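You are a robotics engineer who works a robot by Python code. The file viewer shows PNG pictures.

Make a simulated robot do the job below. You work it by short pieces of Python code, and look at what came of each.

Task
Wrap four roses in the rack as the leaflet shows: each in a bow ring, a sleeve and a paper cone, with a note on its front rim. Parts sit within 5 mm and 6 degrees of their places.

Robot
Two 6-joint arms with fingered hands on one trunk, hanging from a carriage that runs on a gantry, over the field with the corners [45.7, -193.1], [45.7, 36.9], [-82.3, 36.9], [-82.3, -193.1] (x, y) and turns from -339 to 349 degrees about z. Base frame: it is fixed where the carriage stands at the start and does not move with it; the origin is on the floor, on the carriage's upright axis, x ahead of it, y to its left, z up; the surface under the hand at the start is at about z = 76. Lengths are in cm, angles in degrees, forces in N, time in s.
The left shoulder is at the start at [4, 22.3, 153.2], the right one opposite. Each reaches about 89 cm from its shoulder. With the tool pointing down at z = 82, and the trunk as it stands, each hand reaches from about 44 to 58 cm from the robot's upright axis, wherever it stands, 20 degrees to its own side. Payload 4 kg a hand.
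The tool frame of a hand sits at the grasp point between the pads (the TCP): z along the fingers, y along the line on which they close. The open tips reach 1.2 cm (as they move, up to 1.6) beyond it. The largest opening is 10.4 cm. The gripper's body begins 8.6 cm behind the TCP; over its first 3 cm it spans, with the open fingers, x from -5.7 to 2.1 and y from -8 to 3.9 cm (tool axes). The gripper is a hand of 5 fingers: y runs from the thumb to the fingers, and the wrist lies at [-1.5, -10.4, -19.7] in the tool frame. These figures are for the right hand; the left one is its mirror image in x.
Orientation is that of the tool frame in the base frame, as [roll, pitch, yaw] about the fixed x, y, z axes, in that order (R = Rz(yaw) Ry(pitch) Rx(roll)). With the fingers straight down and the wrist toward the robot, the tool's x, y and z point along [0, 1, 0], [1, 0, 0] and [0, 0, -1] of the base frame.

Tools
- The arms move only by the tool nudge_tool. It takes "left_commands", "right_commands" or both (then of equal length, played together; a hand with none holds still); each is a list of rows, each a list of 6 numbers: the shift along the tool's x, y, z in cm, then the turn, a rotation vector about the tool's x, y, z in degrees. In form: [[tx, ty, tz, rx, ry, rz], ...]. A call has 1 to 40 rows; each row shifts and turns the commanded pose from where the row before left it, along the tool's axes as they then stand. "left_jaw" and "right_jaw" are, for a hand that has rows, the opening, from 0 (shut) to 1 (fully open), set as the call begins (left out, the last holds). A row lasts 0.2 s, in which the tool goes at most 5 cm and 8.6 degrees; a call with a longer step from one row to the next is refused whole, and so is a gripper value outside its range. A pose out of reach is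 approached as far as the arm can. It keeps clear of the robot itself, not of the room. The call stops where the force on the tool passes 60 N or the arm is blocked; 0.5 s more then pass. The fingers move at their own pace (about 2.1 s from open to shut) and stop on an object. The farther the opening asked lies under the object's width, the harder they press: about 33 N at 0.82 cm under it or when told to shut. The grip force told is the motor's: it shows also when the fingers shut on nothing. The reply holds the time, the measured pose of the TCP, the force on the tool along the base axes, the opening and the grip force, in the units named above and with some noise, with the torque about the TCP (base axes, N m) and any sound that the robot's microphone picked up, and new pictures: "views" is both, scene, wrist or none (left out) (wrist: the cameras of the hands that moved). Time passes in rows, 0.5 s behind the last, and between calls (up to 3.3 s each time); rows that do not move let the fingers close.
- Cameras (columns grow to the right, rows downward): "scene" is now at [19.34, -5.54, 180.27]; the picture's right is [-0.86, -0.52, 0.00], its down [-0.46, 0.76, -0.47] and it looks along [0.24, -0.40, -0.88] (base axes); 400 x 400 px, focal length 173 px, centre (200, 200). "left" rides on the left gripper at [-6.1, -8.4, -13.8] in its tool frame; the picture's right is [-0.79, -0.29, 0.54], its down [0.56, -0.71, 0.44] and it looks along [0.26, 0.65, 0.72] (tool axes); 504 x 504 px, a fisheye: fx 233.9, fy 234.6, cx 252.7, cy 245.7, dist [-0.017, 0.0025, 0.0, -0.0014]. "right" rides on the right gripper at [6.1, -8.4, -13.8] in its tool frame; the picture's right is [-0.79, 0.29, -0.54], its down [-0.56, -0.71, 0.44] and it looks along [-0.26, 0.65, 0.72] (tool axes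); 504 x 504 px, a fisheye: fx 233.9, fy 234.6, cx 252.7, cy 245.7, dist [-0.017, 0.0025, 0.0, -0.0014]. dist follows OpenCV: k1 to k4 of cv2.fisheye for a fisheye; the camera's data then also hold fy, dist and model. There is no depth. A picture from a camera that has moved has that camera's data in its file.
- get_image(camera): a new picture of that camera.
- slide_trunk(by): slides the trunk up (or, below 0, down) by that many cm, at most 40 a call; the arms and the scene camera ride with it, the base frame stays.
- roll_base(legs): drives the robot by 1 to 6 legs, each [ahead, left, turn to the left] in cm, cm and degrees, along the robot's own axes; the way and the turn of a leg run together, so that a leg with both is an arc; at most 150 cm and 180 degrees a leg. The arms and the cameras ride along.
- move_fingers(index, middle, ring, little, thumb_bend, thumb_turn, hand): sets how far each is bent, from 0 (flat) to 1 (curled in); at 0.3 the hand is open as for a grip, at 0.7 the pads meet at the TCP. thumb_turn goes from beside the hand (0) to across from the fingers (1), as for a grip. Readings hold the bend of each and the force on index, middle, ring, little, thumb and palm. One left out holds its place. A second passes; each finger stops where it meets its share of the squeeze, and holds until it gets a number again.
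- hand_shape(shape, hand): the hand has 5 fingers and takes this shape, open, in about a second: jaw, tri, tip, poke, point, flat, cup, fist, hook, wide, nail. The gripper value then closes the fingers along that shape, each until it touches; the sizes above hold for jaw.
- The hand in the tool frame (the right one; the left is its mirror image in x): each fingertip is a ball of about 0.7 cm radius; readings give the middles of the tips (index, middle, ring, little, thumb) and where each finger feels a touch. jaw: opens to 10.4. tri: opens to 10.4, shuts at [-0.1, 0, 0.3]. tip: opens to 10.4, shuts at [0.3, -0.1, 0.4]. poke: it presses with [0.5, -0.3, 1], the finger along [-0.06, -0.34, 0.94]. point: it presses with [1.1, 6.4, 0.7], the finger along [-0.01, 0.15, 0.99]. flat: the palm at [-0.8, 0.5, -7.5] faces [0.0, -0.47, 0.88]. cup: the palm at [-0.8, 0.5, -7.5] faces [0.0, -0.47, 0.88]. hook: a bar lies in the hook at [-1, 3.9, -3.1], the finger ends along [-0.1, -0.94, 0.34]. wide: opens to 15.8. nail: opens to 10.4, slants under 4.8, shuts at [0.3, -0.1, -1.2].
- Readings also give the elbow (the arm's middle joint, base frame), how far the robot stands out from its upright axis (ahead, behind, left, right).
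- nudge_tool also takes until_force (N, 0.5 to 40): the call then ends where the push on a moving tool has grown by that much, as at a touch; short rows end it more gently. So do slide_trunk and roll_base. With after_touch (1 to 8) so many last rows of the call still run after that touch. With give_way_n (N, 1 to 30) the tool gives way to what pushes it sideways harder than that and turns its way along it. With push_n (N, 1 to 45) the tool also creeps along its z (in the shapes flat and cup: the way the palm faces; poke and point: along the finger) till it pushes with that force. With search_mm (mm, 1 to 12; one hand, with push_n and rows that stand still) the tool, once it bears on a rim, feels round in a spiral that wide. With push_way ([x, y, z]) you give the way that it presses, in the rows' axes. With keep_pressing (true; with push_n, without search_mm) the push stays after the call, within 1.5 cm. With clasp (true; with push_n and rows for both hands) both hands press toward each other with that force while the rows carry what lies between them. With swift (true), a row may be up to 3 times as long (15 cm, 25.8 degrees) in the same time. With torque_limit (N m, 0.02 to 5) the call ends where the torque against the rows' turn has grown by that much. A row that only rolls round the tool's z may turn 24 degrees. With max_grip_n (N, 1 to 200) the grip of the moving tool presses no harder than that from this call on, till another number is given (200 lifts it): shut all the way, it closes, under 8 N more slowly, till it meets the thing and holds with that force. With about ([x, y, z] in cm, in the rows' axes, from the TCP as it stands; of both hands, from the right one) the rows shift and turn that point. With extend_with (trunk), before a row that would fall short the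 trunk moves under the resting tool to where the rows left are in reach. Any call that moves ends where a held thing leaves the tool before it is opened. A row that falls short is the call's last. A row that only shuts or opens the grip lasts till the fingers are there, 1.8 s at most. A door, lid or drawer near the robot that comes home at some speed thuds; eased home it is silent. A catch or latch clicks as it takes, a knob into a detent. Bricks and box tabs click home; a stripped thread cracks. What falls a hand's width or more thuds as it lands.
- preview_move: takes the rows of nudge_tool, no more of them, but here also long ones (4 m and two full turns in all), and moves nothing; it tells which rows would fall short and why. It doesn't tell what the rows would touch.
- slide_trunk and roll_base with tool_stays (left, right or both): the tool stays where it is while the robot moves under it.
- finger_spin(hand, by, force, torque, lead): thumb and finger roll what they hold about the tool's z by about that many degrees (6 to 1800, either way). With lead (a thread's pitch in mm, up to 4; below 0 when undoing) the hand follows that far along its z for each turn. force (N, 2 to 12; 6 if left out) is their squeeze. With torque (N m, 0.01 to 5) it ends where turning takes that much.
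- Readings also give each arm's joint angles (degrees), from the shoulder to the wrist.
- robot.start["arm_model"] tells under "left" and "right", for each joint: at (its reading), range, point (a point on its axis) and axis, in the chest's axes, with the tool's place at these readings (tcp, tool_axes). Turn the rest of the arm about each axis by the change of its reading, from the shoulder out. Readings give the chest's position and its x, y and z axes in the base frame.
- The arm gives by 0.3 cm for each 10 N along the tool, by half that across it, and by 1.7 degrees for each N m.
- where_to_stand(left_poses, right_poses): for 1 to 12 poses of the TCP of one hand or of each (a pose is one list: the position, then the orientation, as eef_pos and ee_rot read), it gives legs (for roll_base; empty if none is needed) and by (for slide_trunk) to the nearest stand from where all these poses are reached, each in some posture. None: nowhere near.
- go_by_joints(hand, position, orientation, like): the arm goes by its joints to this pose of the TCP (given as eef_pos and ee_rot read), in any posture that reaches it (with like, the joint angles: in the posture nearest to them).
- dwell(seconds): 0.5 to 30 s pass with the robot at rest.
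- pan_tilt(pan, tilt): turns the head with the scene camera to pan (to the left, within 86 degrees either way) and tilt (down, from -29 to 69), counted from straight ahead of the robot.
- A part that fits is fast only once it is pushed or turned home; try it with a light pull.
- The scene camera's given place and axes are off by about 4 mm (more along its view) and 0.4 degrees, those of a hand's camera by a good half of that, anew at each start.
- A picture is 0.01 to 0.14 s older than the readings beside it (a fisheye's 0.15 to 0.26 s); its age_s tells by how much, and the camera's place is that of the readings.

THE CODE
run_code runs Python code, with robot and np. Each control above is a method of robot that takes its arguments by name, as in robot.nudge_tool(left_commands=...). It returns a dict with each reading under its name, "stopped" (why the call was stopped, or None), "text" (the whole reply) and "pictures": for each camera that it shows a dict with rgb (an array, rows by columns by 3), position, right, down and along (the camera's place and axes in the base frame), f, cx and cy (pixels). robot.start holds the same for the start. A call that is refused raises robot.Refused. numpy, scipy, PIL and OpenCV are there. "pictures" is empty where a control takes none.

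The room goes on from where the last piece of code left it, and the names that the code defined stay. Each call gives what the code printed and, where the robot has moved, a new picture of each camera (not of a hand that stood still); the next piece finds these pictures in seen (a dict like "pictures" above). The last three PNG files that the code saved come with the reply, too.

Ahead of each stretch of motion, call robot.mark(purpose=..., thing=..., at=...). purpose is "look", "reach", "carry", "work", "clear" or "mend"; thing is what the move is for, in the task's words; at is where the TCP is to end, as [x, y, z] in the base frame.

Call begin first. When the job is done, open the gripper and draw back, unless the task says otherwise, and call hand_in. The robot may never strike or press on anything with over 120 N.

Request:
begin()

```text
The code runs in /workdir/runs/start0.
clock: 0.0
left_eef_pos: [59.26, 42.49, 116.71]
left_ee_rot: [-179.9, 0.0, 90.0]
left_ft_force: [0.0, -0.3, 0.5]
left_ft_torque: [0.0, 0.02, 0.01]
left_width: 10.37
left_grip_force: 0.0
left_shape: jaw
left_bend: [0.3, 0.3, 0.3, 0.3, 0.3, 0.98]
left_finger forces: [0.0, 0.1, 0.0, 0.0, 0.0, 0.0]
left_fingertips: [[-0.99, 5.82, 0.25], [1.04, 5.93, 0.36], [3.13, 5.89, 0.03], [5.47, 5.48, -1.8], [0.0, -5.92, 0.18]]
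left_joint angles: [24.2, 24.6, 0.0, 90.7, 24.5, -77.9, 0.3]
left_elbow: [19.54, 36.59, 125.99]
right_eef_pos: [36.56, -43.69, 110.58]
right_ee_rot: [180.0, 0.0, 90.0]
right_ft_force: [0.3, -0.5, 0.6]
right_ft_torque: [0.0, -0.02, -0.02]
right_width: 10.35
right_grip_force: 0.1
right_shape: jaw
right_bend: [0.3, 0.3, 0.3, 0.3, 0.3, 0.98]
right_finger forces: [0.0, 0.0, 0.0, 0.0, 0.1, 0.0]
right_fingertips: [[1.06, 5.84, 0.29], [-1.0, 5.94, 0.38], [-3.12, 5.9, 0.0], [-5.48, 5.49, -1.75], [0.04, -5.88, 0.14]]
right_joint angles: [-42.2, 69.7, 0.0, 121.9, 17.0, -36.9, 55.6]
right_elbow: [-1.85, -54.68, 142.06]
trunk travel left (down, up): [-70.5, 9.5]
robot x, y, heading: [-0.02, 0.22, 0.1]
stands out: [66.8, 9.4, 48.7, 62.4]
chest position: [-0.0, -0.06, 153.06]
chest axes: [[1.0, 0.0, 0.0], [0.0, 1.0, 0.0], [0.0, 0.0, 1.0]]
head pan, tilt: [-58.9, 62.2]
at 0 s; pictures: scene, right, left
```

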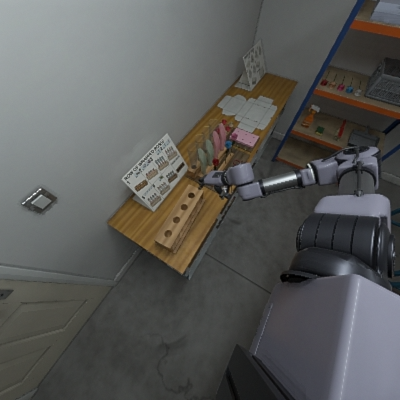

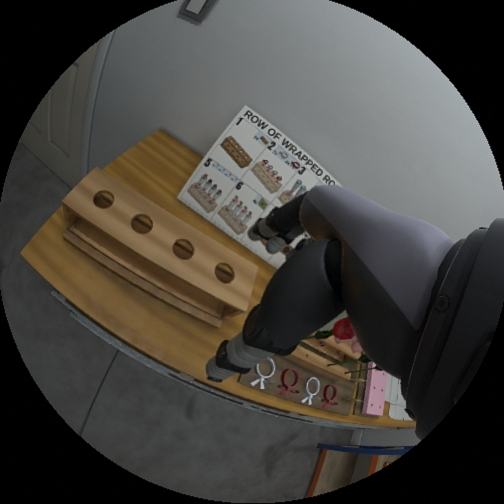

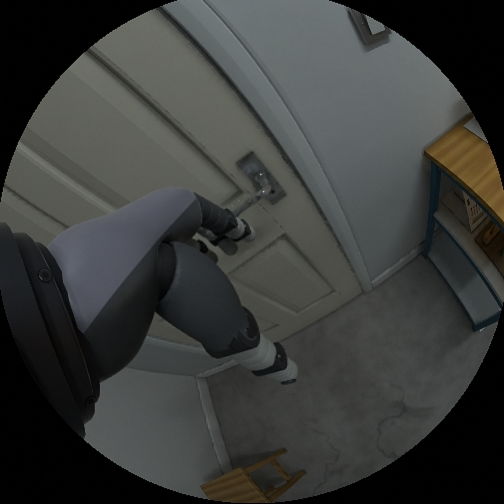

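```python
import os, json
from PIL import Image
print(os.getcwd())
s=robot.start
for k,v in s.items():
    if k=='pictures': 
        for c,p in v.items():
            print(c,{kk:(vv if kk!='rgb' else vv.shape) for kk,vv in p.items()})
    elif k!='text': print(k,v)
def save(p,name,box=None,scale=2):
    im=Image.fromarray(np.asarray(p['rgb'] if isinstance(p,dict) else p).astype(np.uint8))
    if box: im=im.crop(box)
    im=im.resize((int(im.width*scale),int(im.height*scale)),Image.LANCZOS)
    im.save(name)
save(s['pictures']['scene'],'a.png',(90,20,310,290),4)
save(s['pictures']['right'],'b.png',None,2.4)
```

```text
/workdir/runs/start0
stopped None
clock 0.0
left_eef_pos [59.26, 42.49, 116.71]
left_ee_rot [-179.9, 0.0, 90.0]
left_ft_force [0.0, -0.3, 0.5]
left_ft_torque [0.0, 0.02, 0.01]
left_width 10.37
left_grip_force 0.0
left_shape jaw
left_bend [0.3, 0.3, 0.3, 0.3, 0.3, 0.98]
left_finger forces [0.0, 0.1, 0.0, 0.0, 0.0, 0.0]
left_fingertips [[-0.99, 5.82, 0.25], [1.04, 5.93, 0.36], [3.13, 5.89, 0.03], [5.47, 5.48, -1.8], [0.0, -5.92, 0.18]]
left_joint angles [24.2, 24.6, 0.0, 90.7, 24.5, -77.9, 0.3]
left_elbow [19.54, 36.59, 125.99]
right_eef_pos [36.56, -43.69, 110.58]
right_ee_rot [180.0, 0.0, 90.0]
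right_ft_force [0.3, -0.5, 0.6]
right_ft_torque [0.0, -0.02, -0.02]
right_width 10.35
right_grip_force 0.1
right_shape jaw
right_bend [0.3, 0.3, 0.3, 0.3, 0.3, 0.98]
right_finger forces [0.0, 0.0, 0.0, 0.0, 0.1, 0.0]
right_fingertips [[1.06, 5.84, 0.29], [-1.0, 5.94, 0.38], [-3.12, 5.9, 0.0], [-5.48, 5.49, -1.75], [0.04, -5.88, 0.14]]
right_joint angles [-42.2, 69.7, 0.0, 121.9, 17.0, -36.9, 55.6]
right_elbow [-1.85, -54.68, 142.06]
trunk travel left (down, up) [-70.5, 9.5]
robot x, y, heading [-0.02, 0.22, 0.1]
stands out [66.8, 9.4, 48.7, 62.4]
chest position [-0.0, -0.06, 153.06]
chest axes [[1.0, 0.0, 0.0], [0.0, 1.0, 0.0], [0.0, 0.0, 1.0]]
head pan, tilt [-58.9, 62.2]
scene {'position': array([ 19.34,  -5.54, 180.27]), 'right': array([-0.8563, -0.5165,  0.    ]), 'down': array([-0.4567,  0.7573, -0.4668]), 'along': array([ 0.2411, -0.3997, -0.8844]), 'f': 173.0, 'cx': 200.0, 'cy': 200.0, 'age_s': 0.054, 'rgb': (400, 400, 3)}
right {'position': array([ 28.26, -37.52, 124.37]), 'right': array([ 0.2897, -0.7884,  0.5427]), 'down': array([-0.7054, -0.5591, -0.4357]), 'along': array([ 0.647 , -0.2565, -0.7181]), 'f': 233.9, 'cx': 252.7, 'cy': 245.7, 'fy': 234.6, 'dist': array([-0.017 ,  0.0025,  0.    , -0.0014]), 'model': 'fisheye', 'age_s': 0.188, 'rgb': (504, 504, 3)}
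left {'position': array([ 50.79,  36.39, 130.45]), 'right': array([-0.2881, -0.7892, -0.5424]), 'down': array([-0.7053,  0.558 , -0.4372]), 'along': array([ 0.6477,  0.2566, -0.7174]), 'f': 233.9, 'cx': 252.7, 'cy': 245.7, 'fy': 234.6, 'dist': array([-0.017 ,  0.0025,  0.    , -0.0014]), 'model': 'fisheye', 'age_s': 0.211, 'rgb': (504, 504, 3)}
arm_model {'left': {'at': [24.22, 24.58, 0.0, 90.73, 24.52, -77.88, 0.31], 'range': [[-66.0, 170.0], [-23.0, 147.0], [0.0, 0.0], [2.0, 144.0], [-164.0, 164.0], [-115.0, 115.0], [-172.0, 172.0]], 'point': [[4.0, 15.24, 0.0], [4.0, 22.3, 0.0], [7.85, 26.59, -8.56], [19.6, 36.61, -27.3], [29.73, 37.82, -25.63], [48.81, 43.97, -16.77], [52.12, 43.97, -21.17]], 'axis': [[0.0, -1.0, 0.0], [0.912, 0.0, 0.4102], [0.0, 0.0, 0.0], [0.1707, -0.9094, -0.3794], [-0.9072, 0.0053, -0.4207], [-0.0043, -1.0, -0.0032], [-0.6018, 0.0001, 0.7986]], 'slides': [False, False, False, False, False, False, False], 'tcp': [59.25, 42.47, -36.5], 'tool_axes': [[0.0, 1.0, -0.0001], [1.0, 0.0, 0.0], [0.0, -0.0001, -1.0]]}, 'right': {'at': [-42.16, 69.65, 0.0, 121.94, 17.03, -36.95, 55.58], 'range': [[-66.0, 170.0], [-23.0, 147.0], [0.0, 0.0], [2.0, 144.0], [-164.0, 164.0], [-115.0, 115.0], [-172.0, 172.0]], 'point': [[4.0, -15.23, 0.0], [4.0, -22.3, 0.0], [1.59, -31.98, -2.66], [-1.79, -54.57, -10.9], [6.24, -52.07, -16.92], [26.17, -45.19, -22.91], [29.48, -45.19, -27.3]], 'axis': [[0.0, -1.0, 0.0], [-0.7413, 0.0, 0.6712], [0.0, 0.0, 0.0], [0.6293, -0.3477, 0.6951], [0.7525, 0.4961, -0.4332], [0.6586, -0.5654, 0.4966], [0.6022, 0.0004, -0.7983]], 'slides': [False, False, False, False, False, False, False], 'tcp': [36.62, -43.68, -42.63], 'tool_axes': [[0.0, 1.0, 0.0005], [1.0, 0.0, 0.0005], [0.0005, 0.0005, -1.0]]}}
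at 0 s; pictures: a.png, b.png
```

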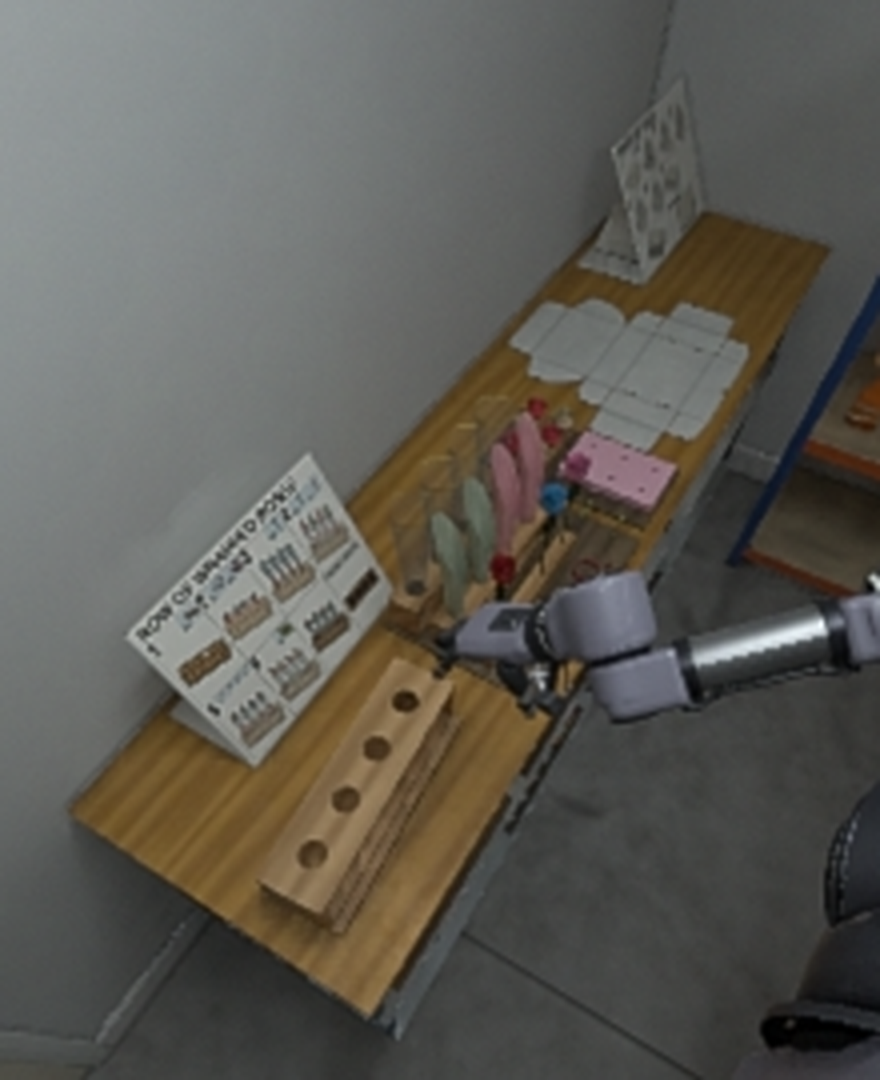

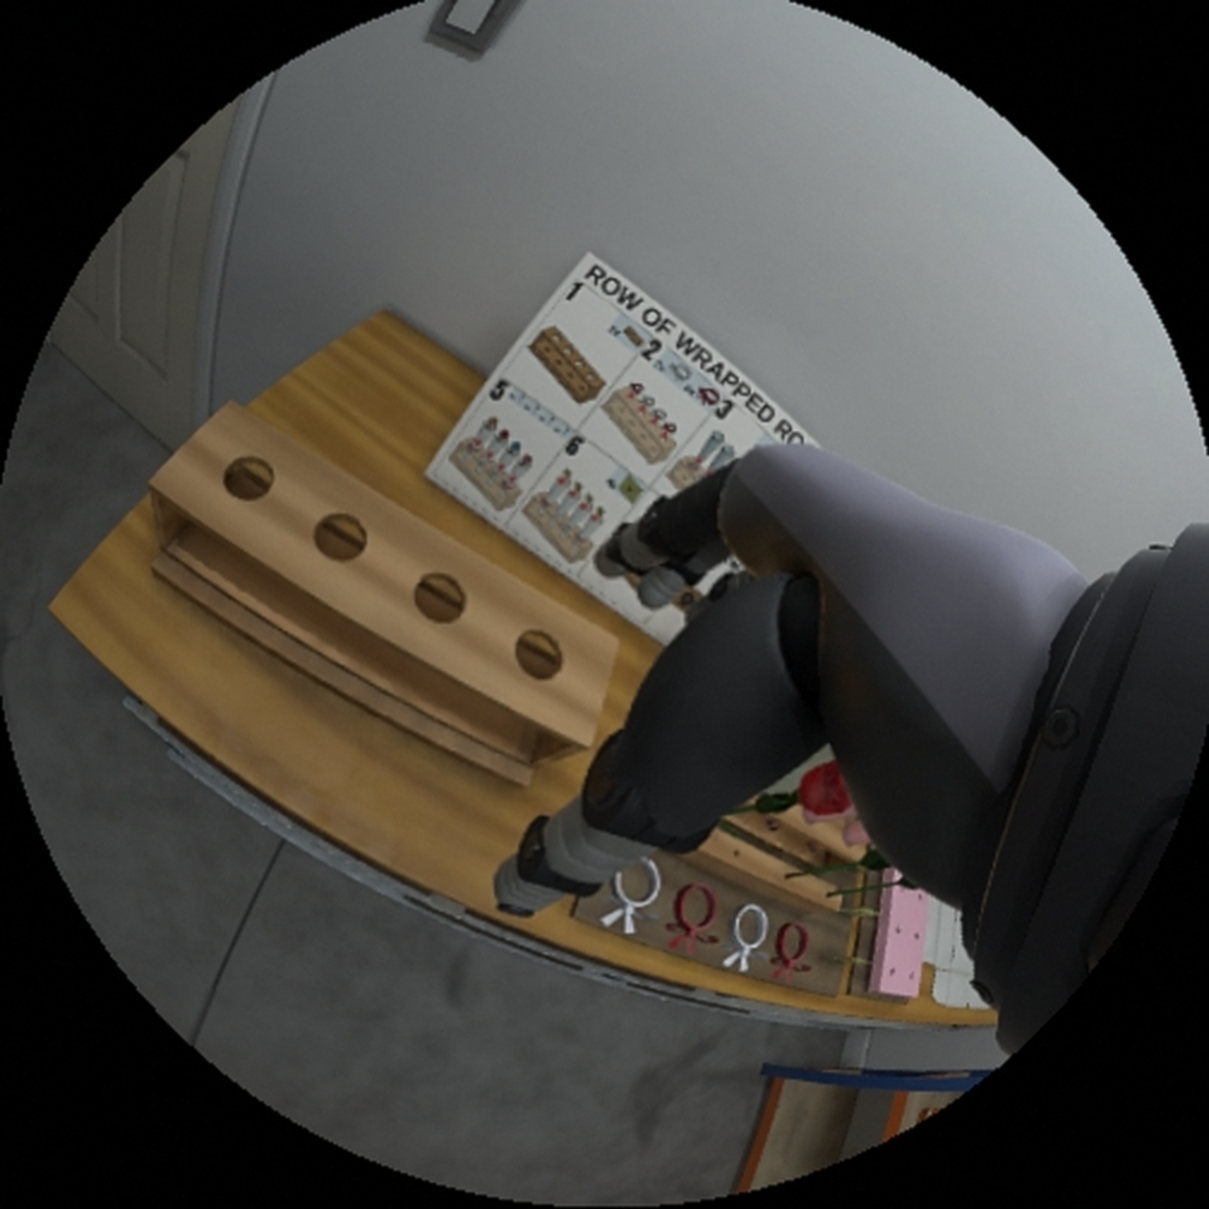

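```python
import cv2, time
from scipy.spatial.transform import Rotation as Rot, Slerp
from scipy.optimize import least_squares
np.set_printoptions(precision=2,suppress=True,linewidth=160)
def camR(p): 
    M=np.array([p['right'],p['down'],p['along']],float).T
    U,_,Vt=np.linalg.svd(M); return U@Vt
def proj(p,X):
    X=np.asarray(X,float); sh=X.shape[:-1]
    c=(X.reshape(-1,3)-p['position'])@camR(p)
    if p.get('model')=='fisheye':
        r=np.hypot(c[:,0],c[:,1]); th=np.arctan2(r,c[:,2]); k=p['dist']
        td=th*(1+k[0]*th**2+k[1]*th**4+k[2]*th**6+k[3]*th**8)
        s=td/np.maximum(r,1e-9)
        u=p['f']*c[:,0]*s+p['cx']; v=p['fy']*c[:,1]*s+p['cy']
    else:
        z=np.maximum(c[:,2],1e-6)
        u=p['f']*c[:,0]/z+p['cx']; v=p['f']*c[:,1]/z+p['cy']
    return np.stack([u,v],-1).reshape(sh+(2,))
def ray(p,u,v):
    if p.get('model')=='fisheye':
        x=(u-p['cx'])/p['f']; y=(v-p['cy'])/p['fy']; td=np.hypot(x,y); th=td; k=p['dist']
        for _ in range(20): th=td/(1+k[0]*th**2+k[1]*th**4+k[2]*th**6+k[3]*th**8)
        d=np.array([np.sin(th)*x/max(td,1e-9),np.sin(th)*y/max(td,1e-9),np.cos(th)])
    else:
        d=np.array([(u-p['cx'])/p['f'],(v-p['cy'])/p['f'],1]); d/=np.linalg.norm(d)
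    return camR(p)@d
def hit(p,u,v,z):
    d=ray(p,u,v); return p['position']+d*(z-p['position'][2])/d[2]
def tri(obs):
    A=np.zeros((3,3));b=np.zeros(3);L=[]
    for p,u,v in obs:
        d=ray(p,u,v);M=np.eye(3)-np.outer(d,d);A+=M;b+=M@p['position'];L.append((M,p['position']))
    X=np.linalg.solve(A,b)
    return X,np.array([np.linalg.norm(M@(X-o)) for M,o in L])
def vcam(p,target,fov=40,n=900,up=(0,0,1),asp=1.0):
    # virtual pinhole view from the same place
    a=np.asarray(target,float)-p['position'];a/=np.linalg.norm(a)
    r=np.cross(a,up);r/=np.linalg.norm(r);d=np.cross(a,r)
    f=n/2/np.tan(np.radians(fov/2)); h=int(n*asp)
    uu,vv=np.meshgrid(np.arange(n)-n/2,np.arange(h)-h/2)
    X=p['position']+a+uu[...,None]/f*r+vv[...,None]/f*d
    m=proj(p,X).astype(np.float32)
    im=cv2.remap(np.asarray(p['rgb']),m[...,0],m[...,1],cv2.INTER_CUBIC)
    return dict(position=p['position'],right=r,down=d,along=a,f=f,cx=n/2,cy=h/2,rgb=np.clip(im,0,255))
def bright(im,g=1.0):
    return np.clip(255*(np.clip(np.asarray(im,float),0,255)/255)**g,0,255).astype(np.uint8)
def sv(p,name,g=0.8,grid=0):
    im=bright(p['rgb'] if isinstance(p,dict) else p,g).copy()
    if grid:
        for x in range(0,im.shape[1],grid):
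            cv2.line(im,(x,0),(x,8),(255,255,0),1); cv2.putText(im,str(x),(x+2,20),0,0.35,(255,255,0),1)
        for y in range(0,im.shape[0],grid):
            cv2.line(im,(0,y),(8,y),(255,255,0),1); cv2.putText(im,str(y),(10,y+4),0,0.35,(255,255,0),1)
    Image.fromarray(im).save(name)
def avg(cam,n=4):
    ps=[]
    for i in range(n):
        r=robot.get_image(camera=cam); ps.append(r['pictures'][cam])
    p=dict(ps[-1]); p['rgb']=np.mean([np.asarray(q['rgb'],np.float32) for q in ps],0)
    for k in ['position','right','down','along']: p[k]=np.mean([q[k] for q in ps],0)
    return p
S0=s['pictures']['scene'];R0=s['pictures']['right'];L0=s['pictures']['left']
def sc(u,v): return (S0,90+u/4-0.375,20+v/4-0.375)
def rc(u,v): return (R0,u/2.4-0.3,v/2.4-0.3)
for n,a,b in [('h1',(313,854),(248,478)),('h2',(346,800),(340,537)),('h3',(376,748),(440,597)),('h4',(405,702),(539,654)),('tabFL',(372,1016),(50,607)),('tabBL',(70,812),(386,310)),('leafTL',(127,636),(589,253)),('leafBL',(253,766),(426,473))]:
    print(n,*tri([sc(*a),rc(*b)]))
print(hit(*sc(830,248),76),hit(*sc(705,212),76))
v=vcam(R0,hit(*rc(600,430),90),45,1000); sv(v,'a.png')
```

```text
h1 [ 49.04 -20.61  88.14] [0.12 0.12]
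h2 [ 49.7  -29.46  88.15] [0.15 0.15]
h3 [ 50.39 -38.33  88.43] [0.05 0.05]
h4 [ 50.79 -46.96  88.85] [0.1 0.1]
tabFL [32.55 -7.99 75.57] [0.38 0.38]
tabBL [90.09 -8.29 76.32] [0.28 0.28]
leafTL [ 83.72 -29.75 102.73] [0.04 0.04]
leafBL [ 69.91 -29.47  76.49] [0.08 0.08]
[  32.79 -228.45   76.  ] [  67.81 -228.07   76.  ]
at 0 s; pictures: a.png
```

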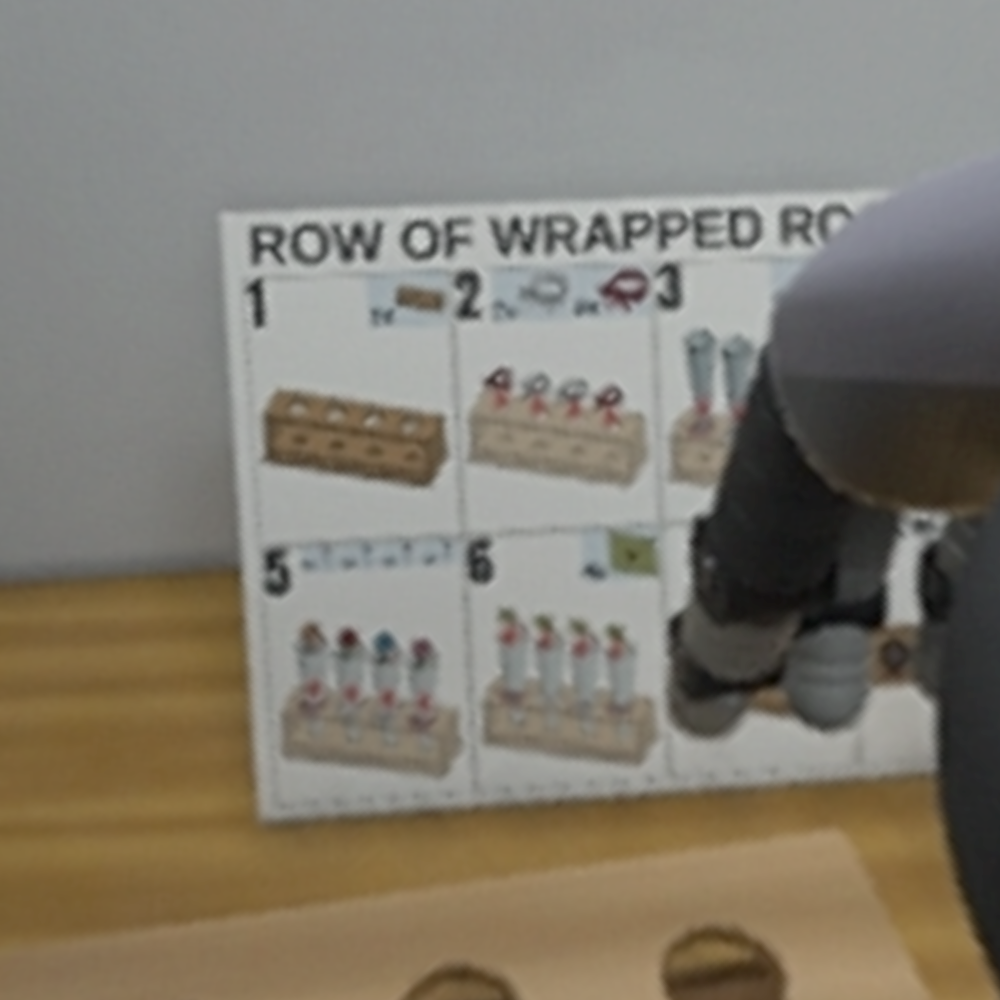

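```python
S0=avg('scene',8);R0=avg('right',8);L0=avg('left',2)
print(tri([sc(503,570),rc(826,790)]))
print(tri([sc(637,511),rc(868,992)]))
print(tri([sc(677,468),rc(920,996)]))
v=vcam(R0,hit(*rc(800,880),80),50,1000); sv(v,'a.png')
v=vcam(S0,[50,-85,85],35,1000); sv(v,'b.png')
v=vcam(R0,[50,-34,84],60,1000); sv(v,'c.png')
r=robot.get_image(camera='scene');print(r['text'])
```

```text
(array([ 46.67, -68.23,  99.9 ]), array([0.15, 0.15]))
(array([  37.07, -110.01,   80.14]), array([0.88, 0.88]))
(array([  36.09, -123.68,   81.5 ]), array([0.55, 0.55]))
taken
at 0 s; pictures: a.png, b.png, c.png
```

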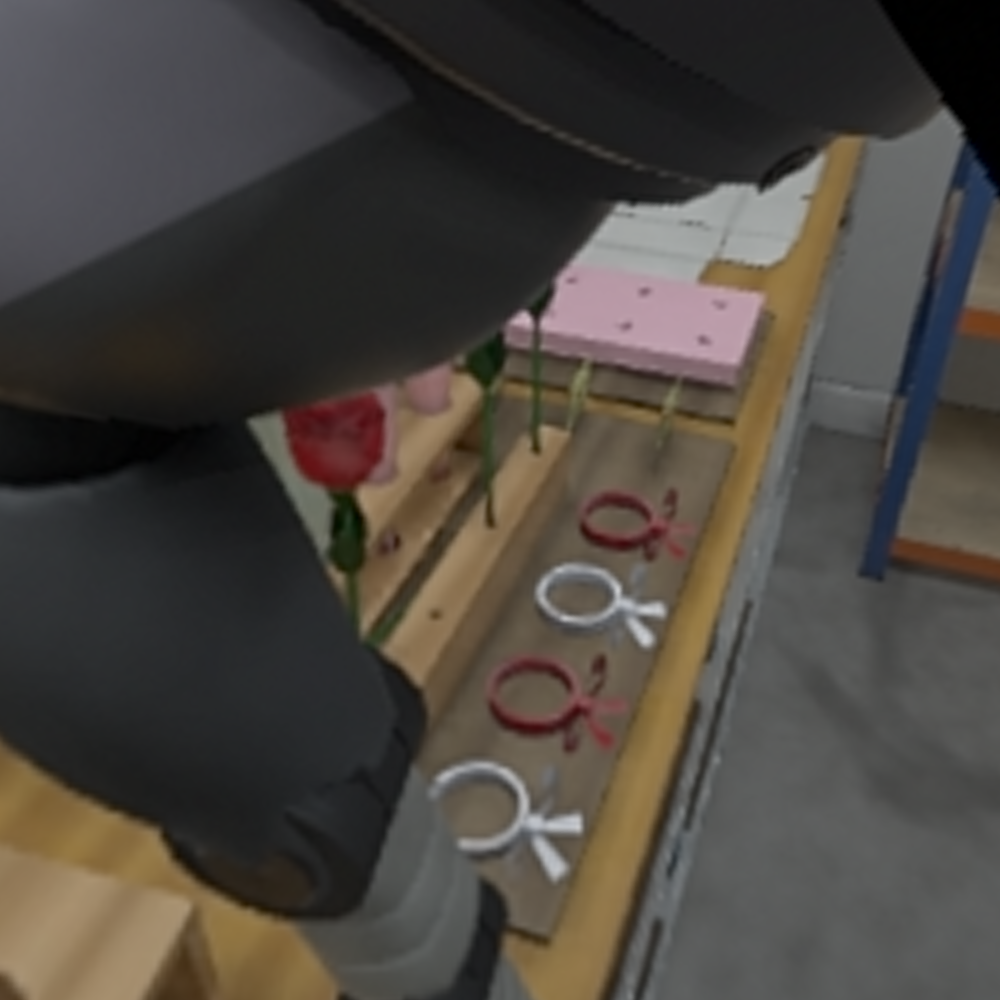

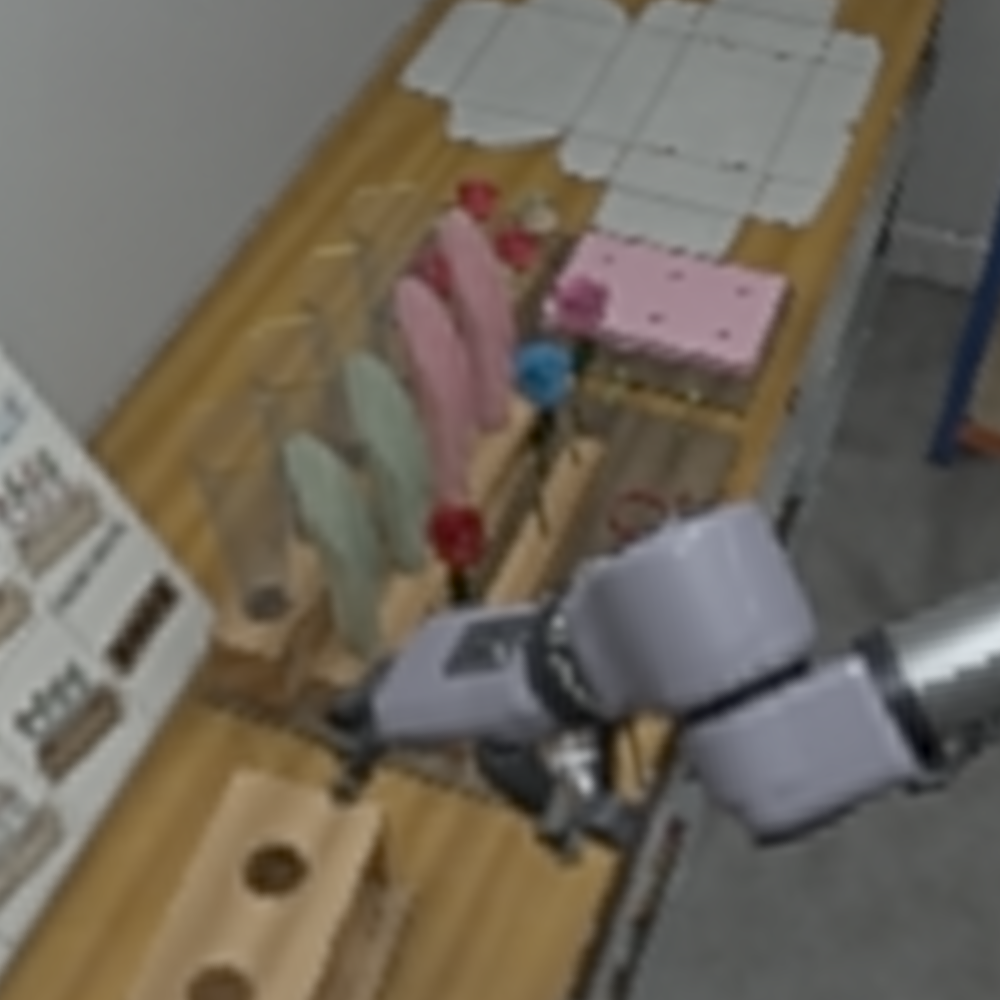

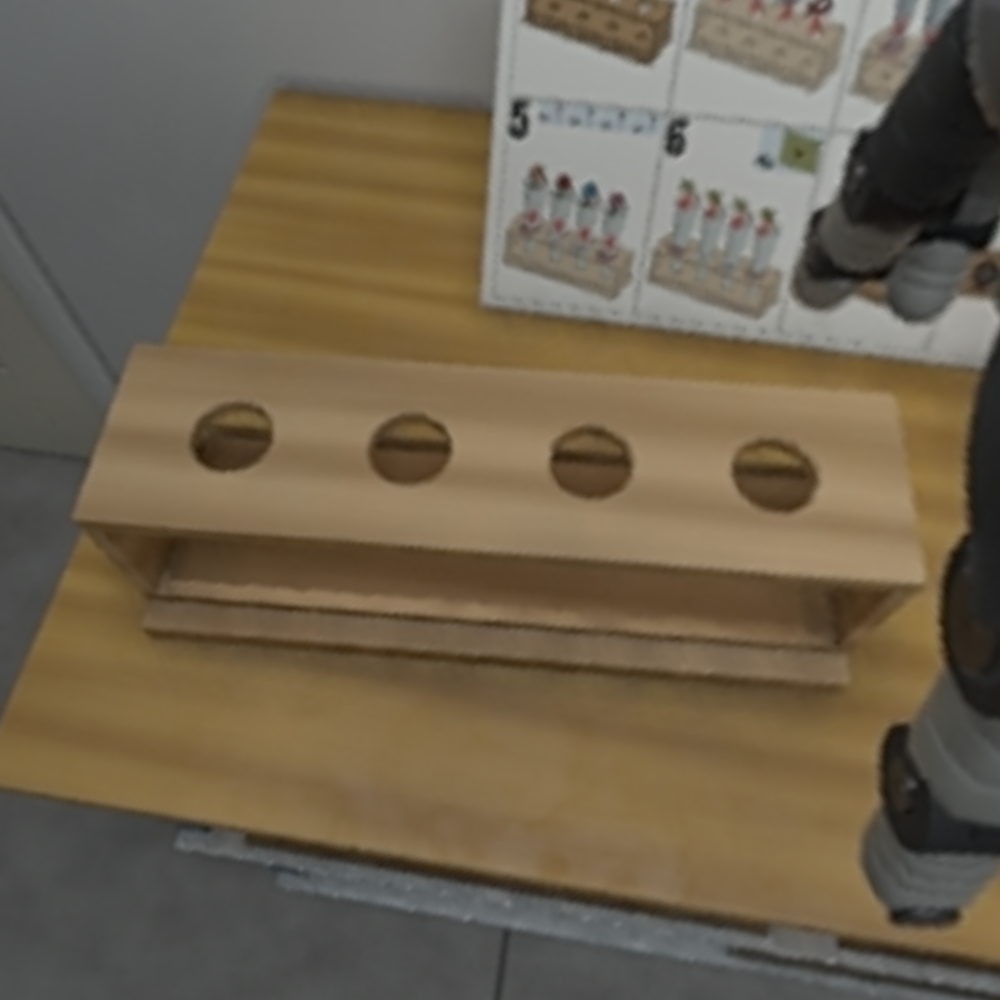

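```python
AM=s['arm_model']
def fk(hand,q,full=False):
    m=AM[hand];R=np.eye(3);t=np.zeros(3);pts=[]
    for i in range(7):
        pts.append(R@np.array(m['point'][i])+t)
        if i==2: continue
        a=np.array(m['axis'][i]);a=a/np.linalg.norm(a);p=np.array(m['point'][i])
        Ri=Rot.from_rotvec(a*np.radians(q[i]-m['at'][i])).as_matrix()
        t=R@(p-Ri@p)+t;R=R@Ri
    T=R@np.array(m['tcp'])+t; Rt=R@np.array(m['tool_axes']).T
    return (T,Rt,np.array(pts)) if full else (T,Rt)
LOG=[]
ST=dict(s)
def upd(r):
    global ST
    for k,v in r.items():
        if k not in('pictures',): ST[k]=v
    return r
def brief(r,hands=('left','right')):
    print('t',r.get('clock'),'stopped',r.get('stopped'),'base',r.get('robot x, y, heading'),'chest',r.get('chest position'))
    for h in hands:
        print(' ',h,r[h+'_eef_pos'],r[h+'_ee_rot'],'F',r[h+'_ft_force'],'T',r[h+'_ft_torque'],'w',r[h+'_width'],'g',r[h+'_grip_force'],'ff',r[h+'_finger forces'],'q',r[h+'_joint angles'])
    for k in r:
        if 'sound' in k or 'heard' in k or 'touch' in k or 'mean' in k: print('  ',k,r[k])
robot.mark(purpose='look',thing='rack, leaflet and parts on the bench',at=[36.6,-98.7,110.6])
r=upd(robot.roll_base(legs=[[0,-55,0]]));brief(r)
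r=upd(robot.pan_tilt(pan=-15,tilt=64));print(r['text'])
S1=avg('scene',8);R1=avg('right',8);L1=avg('left',8)
sv(vcam(S1,[52,-68,85],70,1200,asp=0.7),'a.png')
save(R1,'b.png',None,2);save(L1,'c.png',None,2)
```

```text
t 3.4 stopped None base [0.24, -54.5, 0.2] chest [0.02, -54.71, 153.11]
  left [59.18, -11.95, 116.64] [180.0, 0.1, 90.2] F [-0.1, 0.2, 0.0] T [-0.01, 0.0, 0.0] w 10.37 g 0.0 ff [0.1, 0.1, 0.1, 0.1, 0.0, 0.0] q [24.2, 24.6, 0.0, 90.7, 24.5, -77.9, 0.3]
  right [36.81, -98.17, 110.57] [179.9, 0.0, 90.2] F [0.4, 0.9, -0.3] T [0.01, 0.0, 0.01] w 10.35 g 0.0 ff [0.0, 0.0, 0.0, 0.0, 0.0, 0.0] q [-42.2, 69.7, 0.0, 121.9, 17.0, -36.9, 55.6]
clock: 4.9
left_eef_pos: [59.18, -11.98, 116.64]
left_ee_rot: [180.0, 0.1, 90.2]
left_ft_force: [-0.6, 0.9, -0.2]
left_ft_torque: [-0.04, 0.03, 0.02]
left_width: 10.37
left_grip_force: 0.1
left_shape: jaw
left_bend: [0.3, 0.3, 0.3, 0.3, 0.3, 0.98]
left_finger forces: [0.0, 0.1, 0.0, 0.1, 0.0, 0.0]
left_fingertips: [[-0.99, 5.82, 0.25], [1.04, 5.93, 0.36], [3.13, 5.89, 0.03], [5.47, 5.48, -1.8], [0.0, -5.92, 0.18]]
left_joint angles: [24.2, 24.6, 0.0, 90.7, 24.5, -77.9, 0.3]
left_elbow: [19.67, -17.83, 125.96]
right_eef_pos: [36.82, -98.2, 110.56]
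right_ee_rot: [179.9, 0.0, 90.2]
right_ft_force: [-0.2, -0.1, -0.6]
right_ft_torque: [0.02, 0.0, 0.0]
right_width: 10.35
right_grip_force: 0.0
right_shape: jaw
right_bend: [0.3, 0.3, 0.3, 0.3, 0.3, 0.98]
right_finger forces: [0.0, 0.0, 0.0, 0.1, 0.0, 0.0]
right_fingertips: [[1.06, 5.84, 0.29], [-1.0, 5.94, 0.38], [-3.12, 5.9, 0.0], [-5.48, 5.49, -1.75], [0.04, -5.88, 0.14]]
right_joint angles: [-42.2, 69.7, 0.0, 121.9, 17.0, -36.9, 55.6]
right_elbow: [-1.51, -109.15, 142.36]
trunk travel left (down, up): [-70.5, 9.5]
robot x, y, heading: [0.24, -54.54, 0.2]
stands out: [66.8, 9.4, 48.7, 62.4]
chest position: [0.02, -54.75, 153.11]
chest axes: [[1.0, 0.003, 0.0], [-0.003, 1.0, 0.0], [0.0, 0.0, 1.0]]
head pan, tilt: [-15.0, 64.1]
at 5 s; pictures: scene, right, left, a.png, b.png, c.png
```

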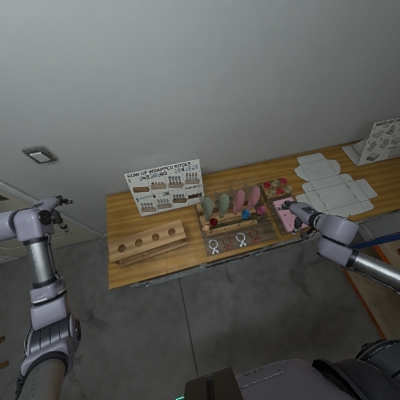

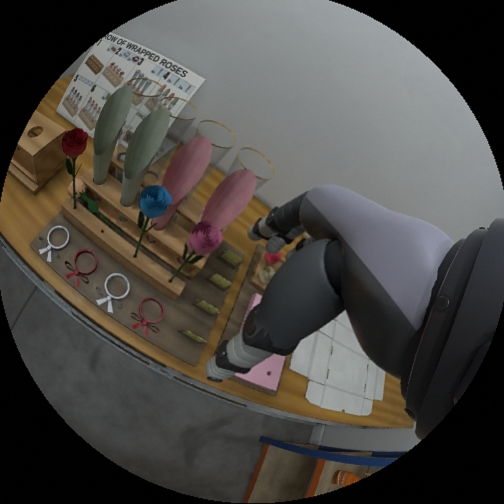

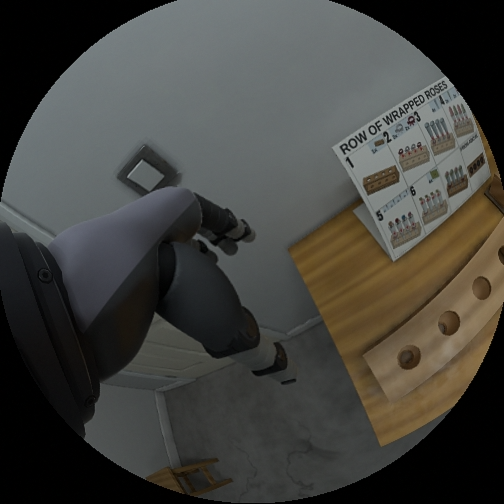

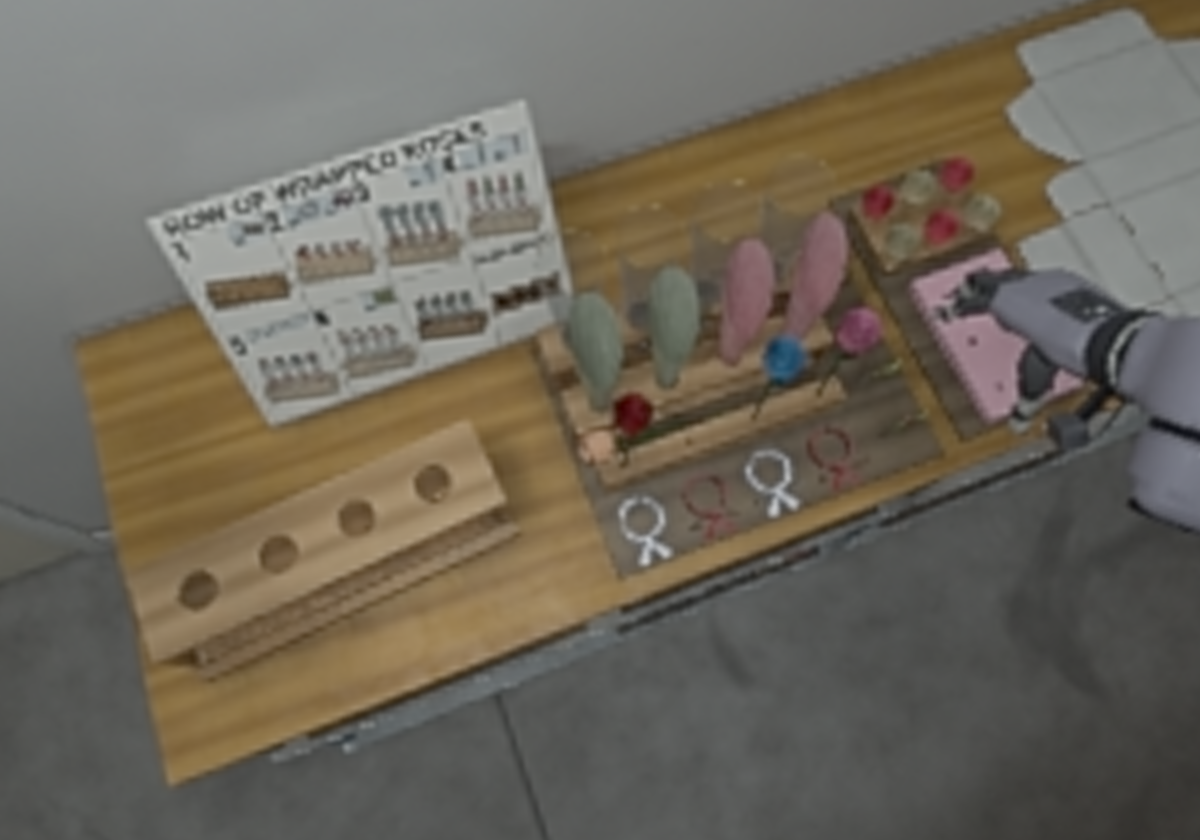

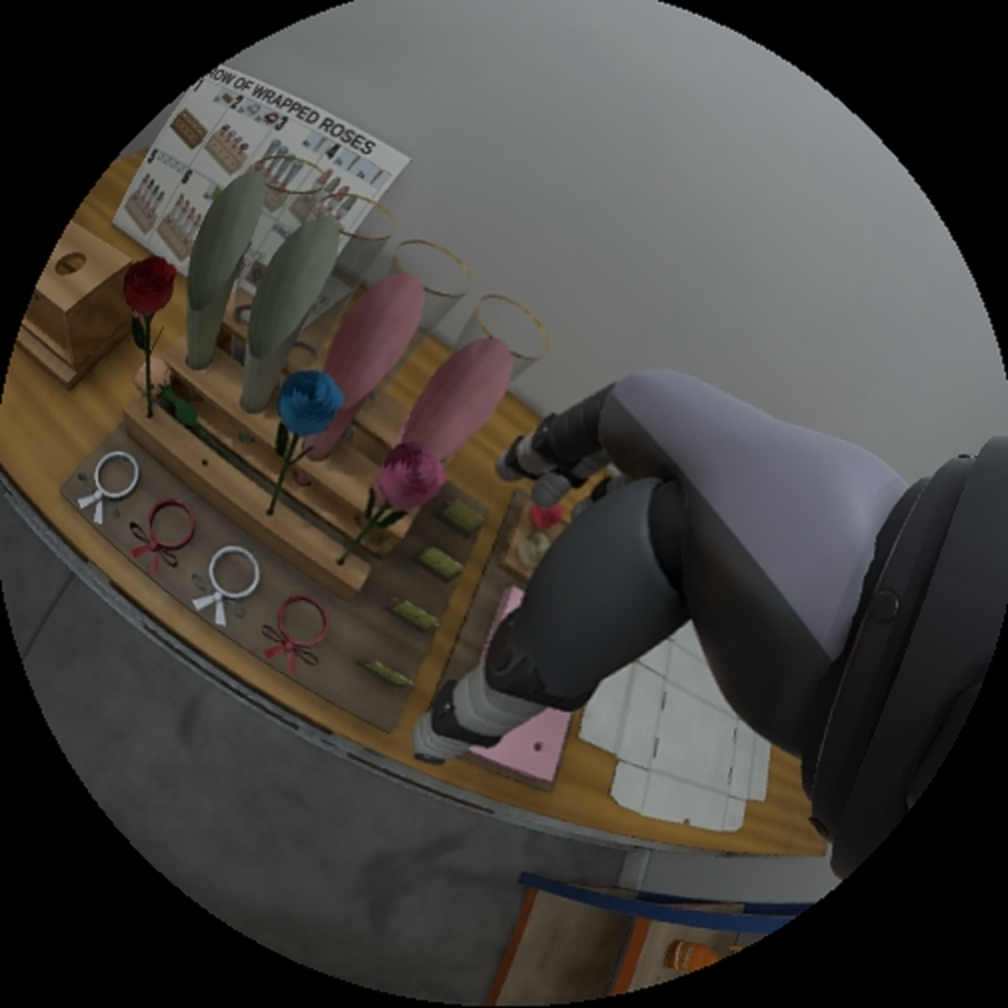

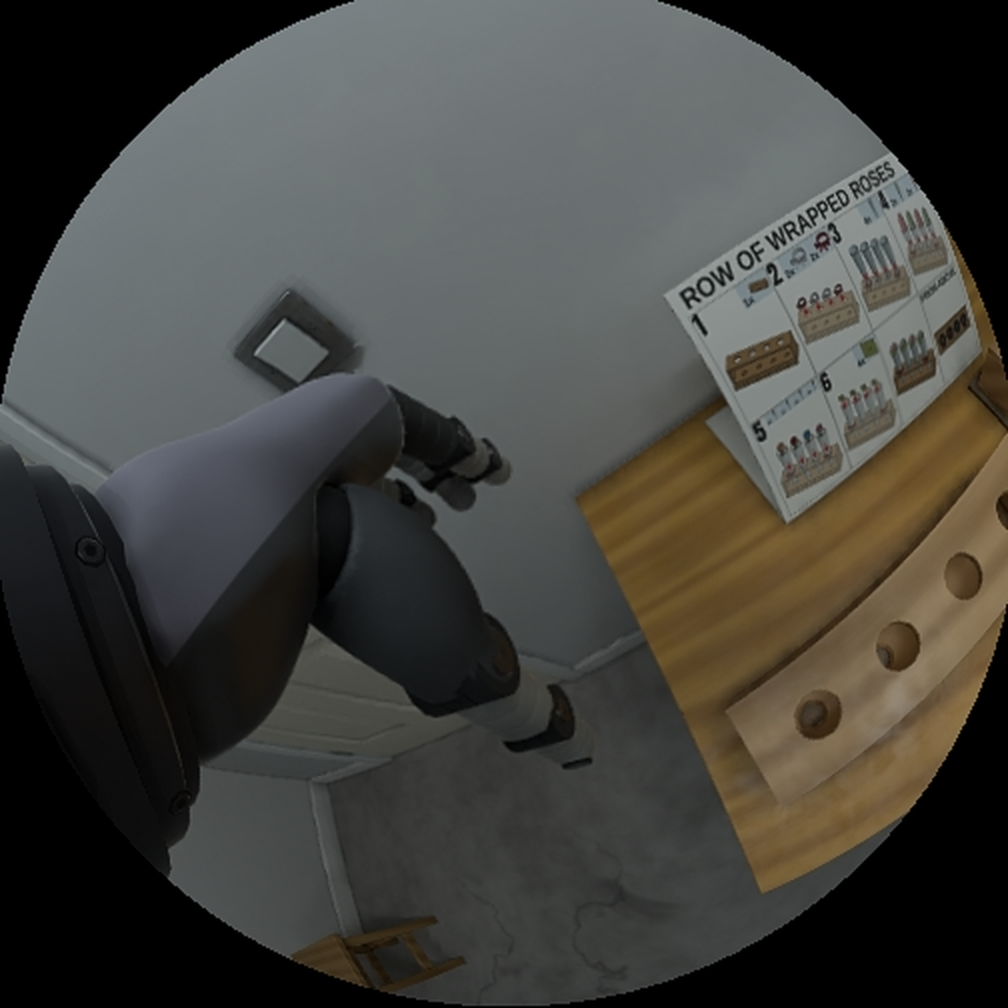

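```python
sv(vcam(R1,[55,-80,88],75,1300),'a.png',grid=100)
sv(vcam(R1,hit(R1,100,205,78),35,1000),'b.png',g=0.7)
sv(vcam(L1,[77,-48,89],45,1200,asp=0.8),'c.png')
```

```text
at 5 s; pictures: a.png, b.png, c.png
```

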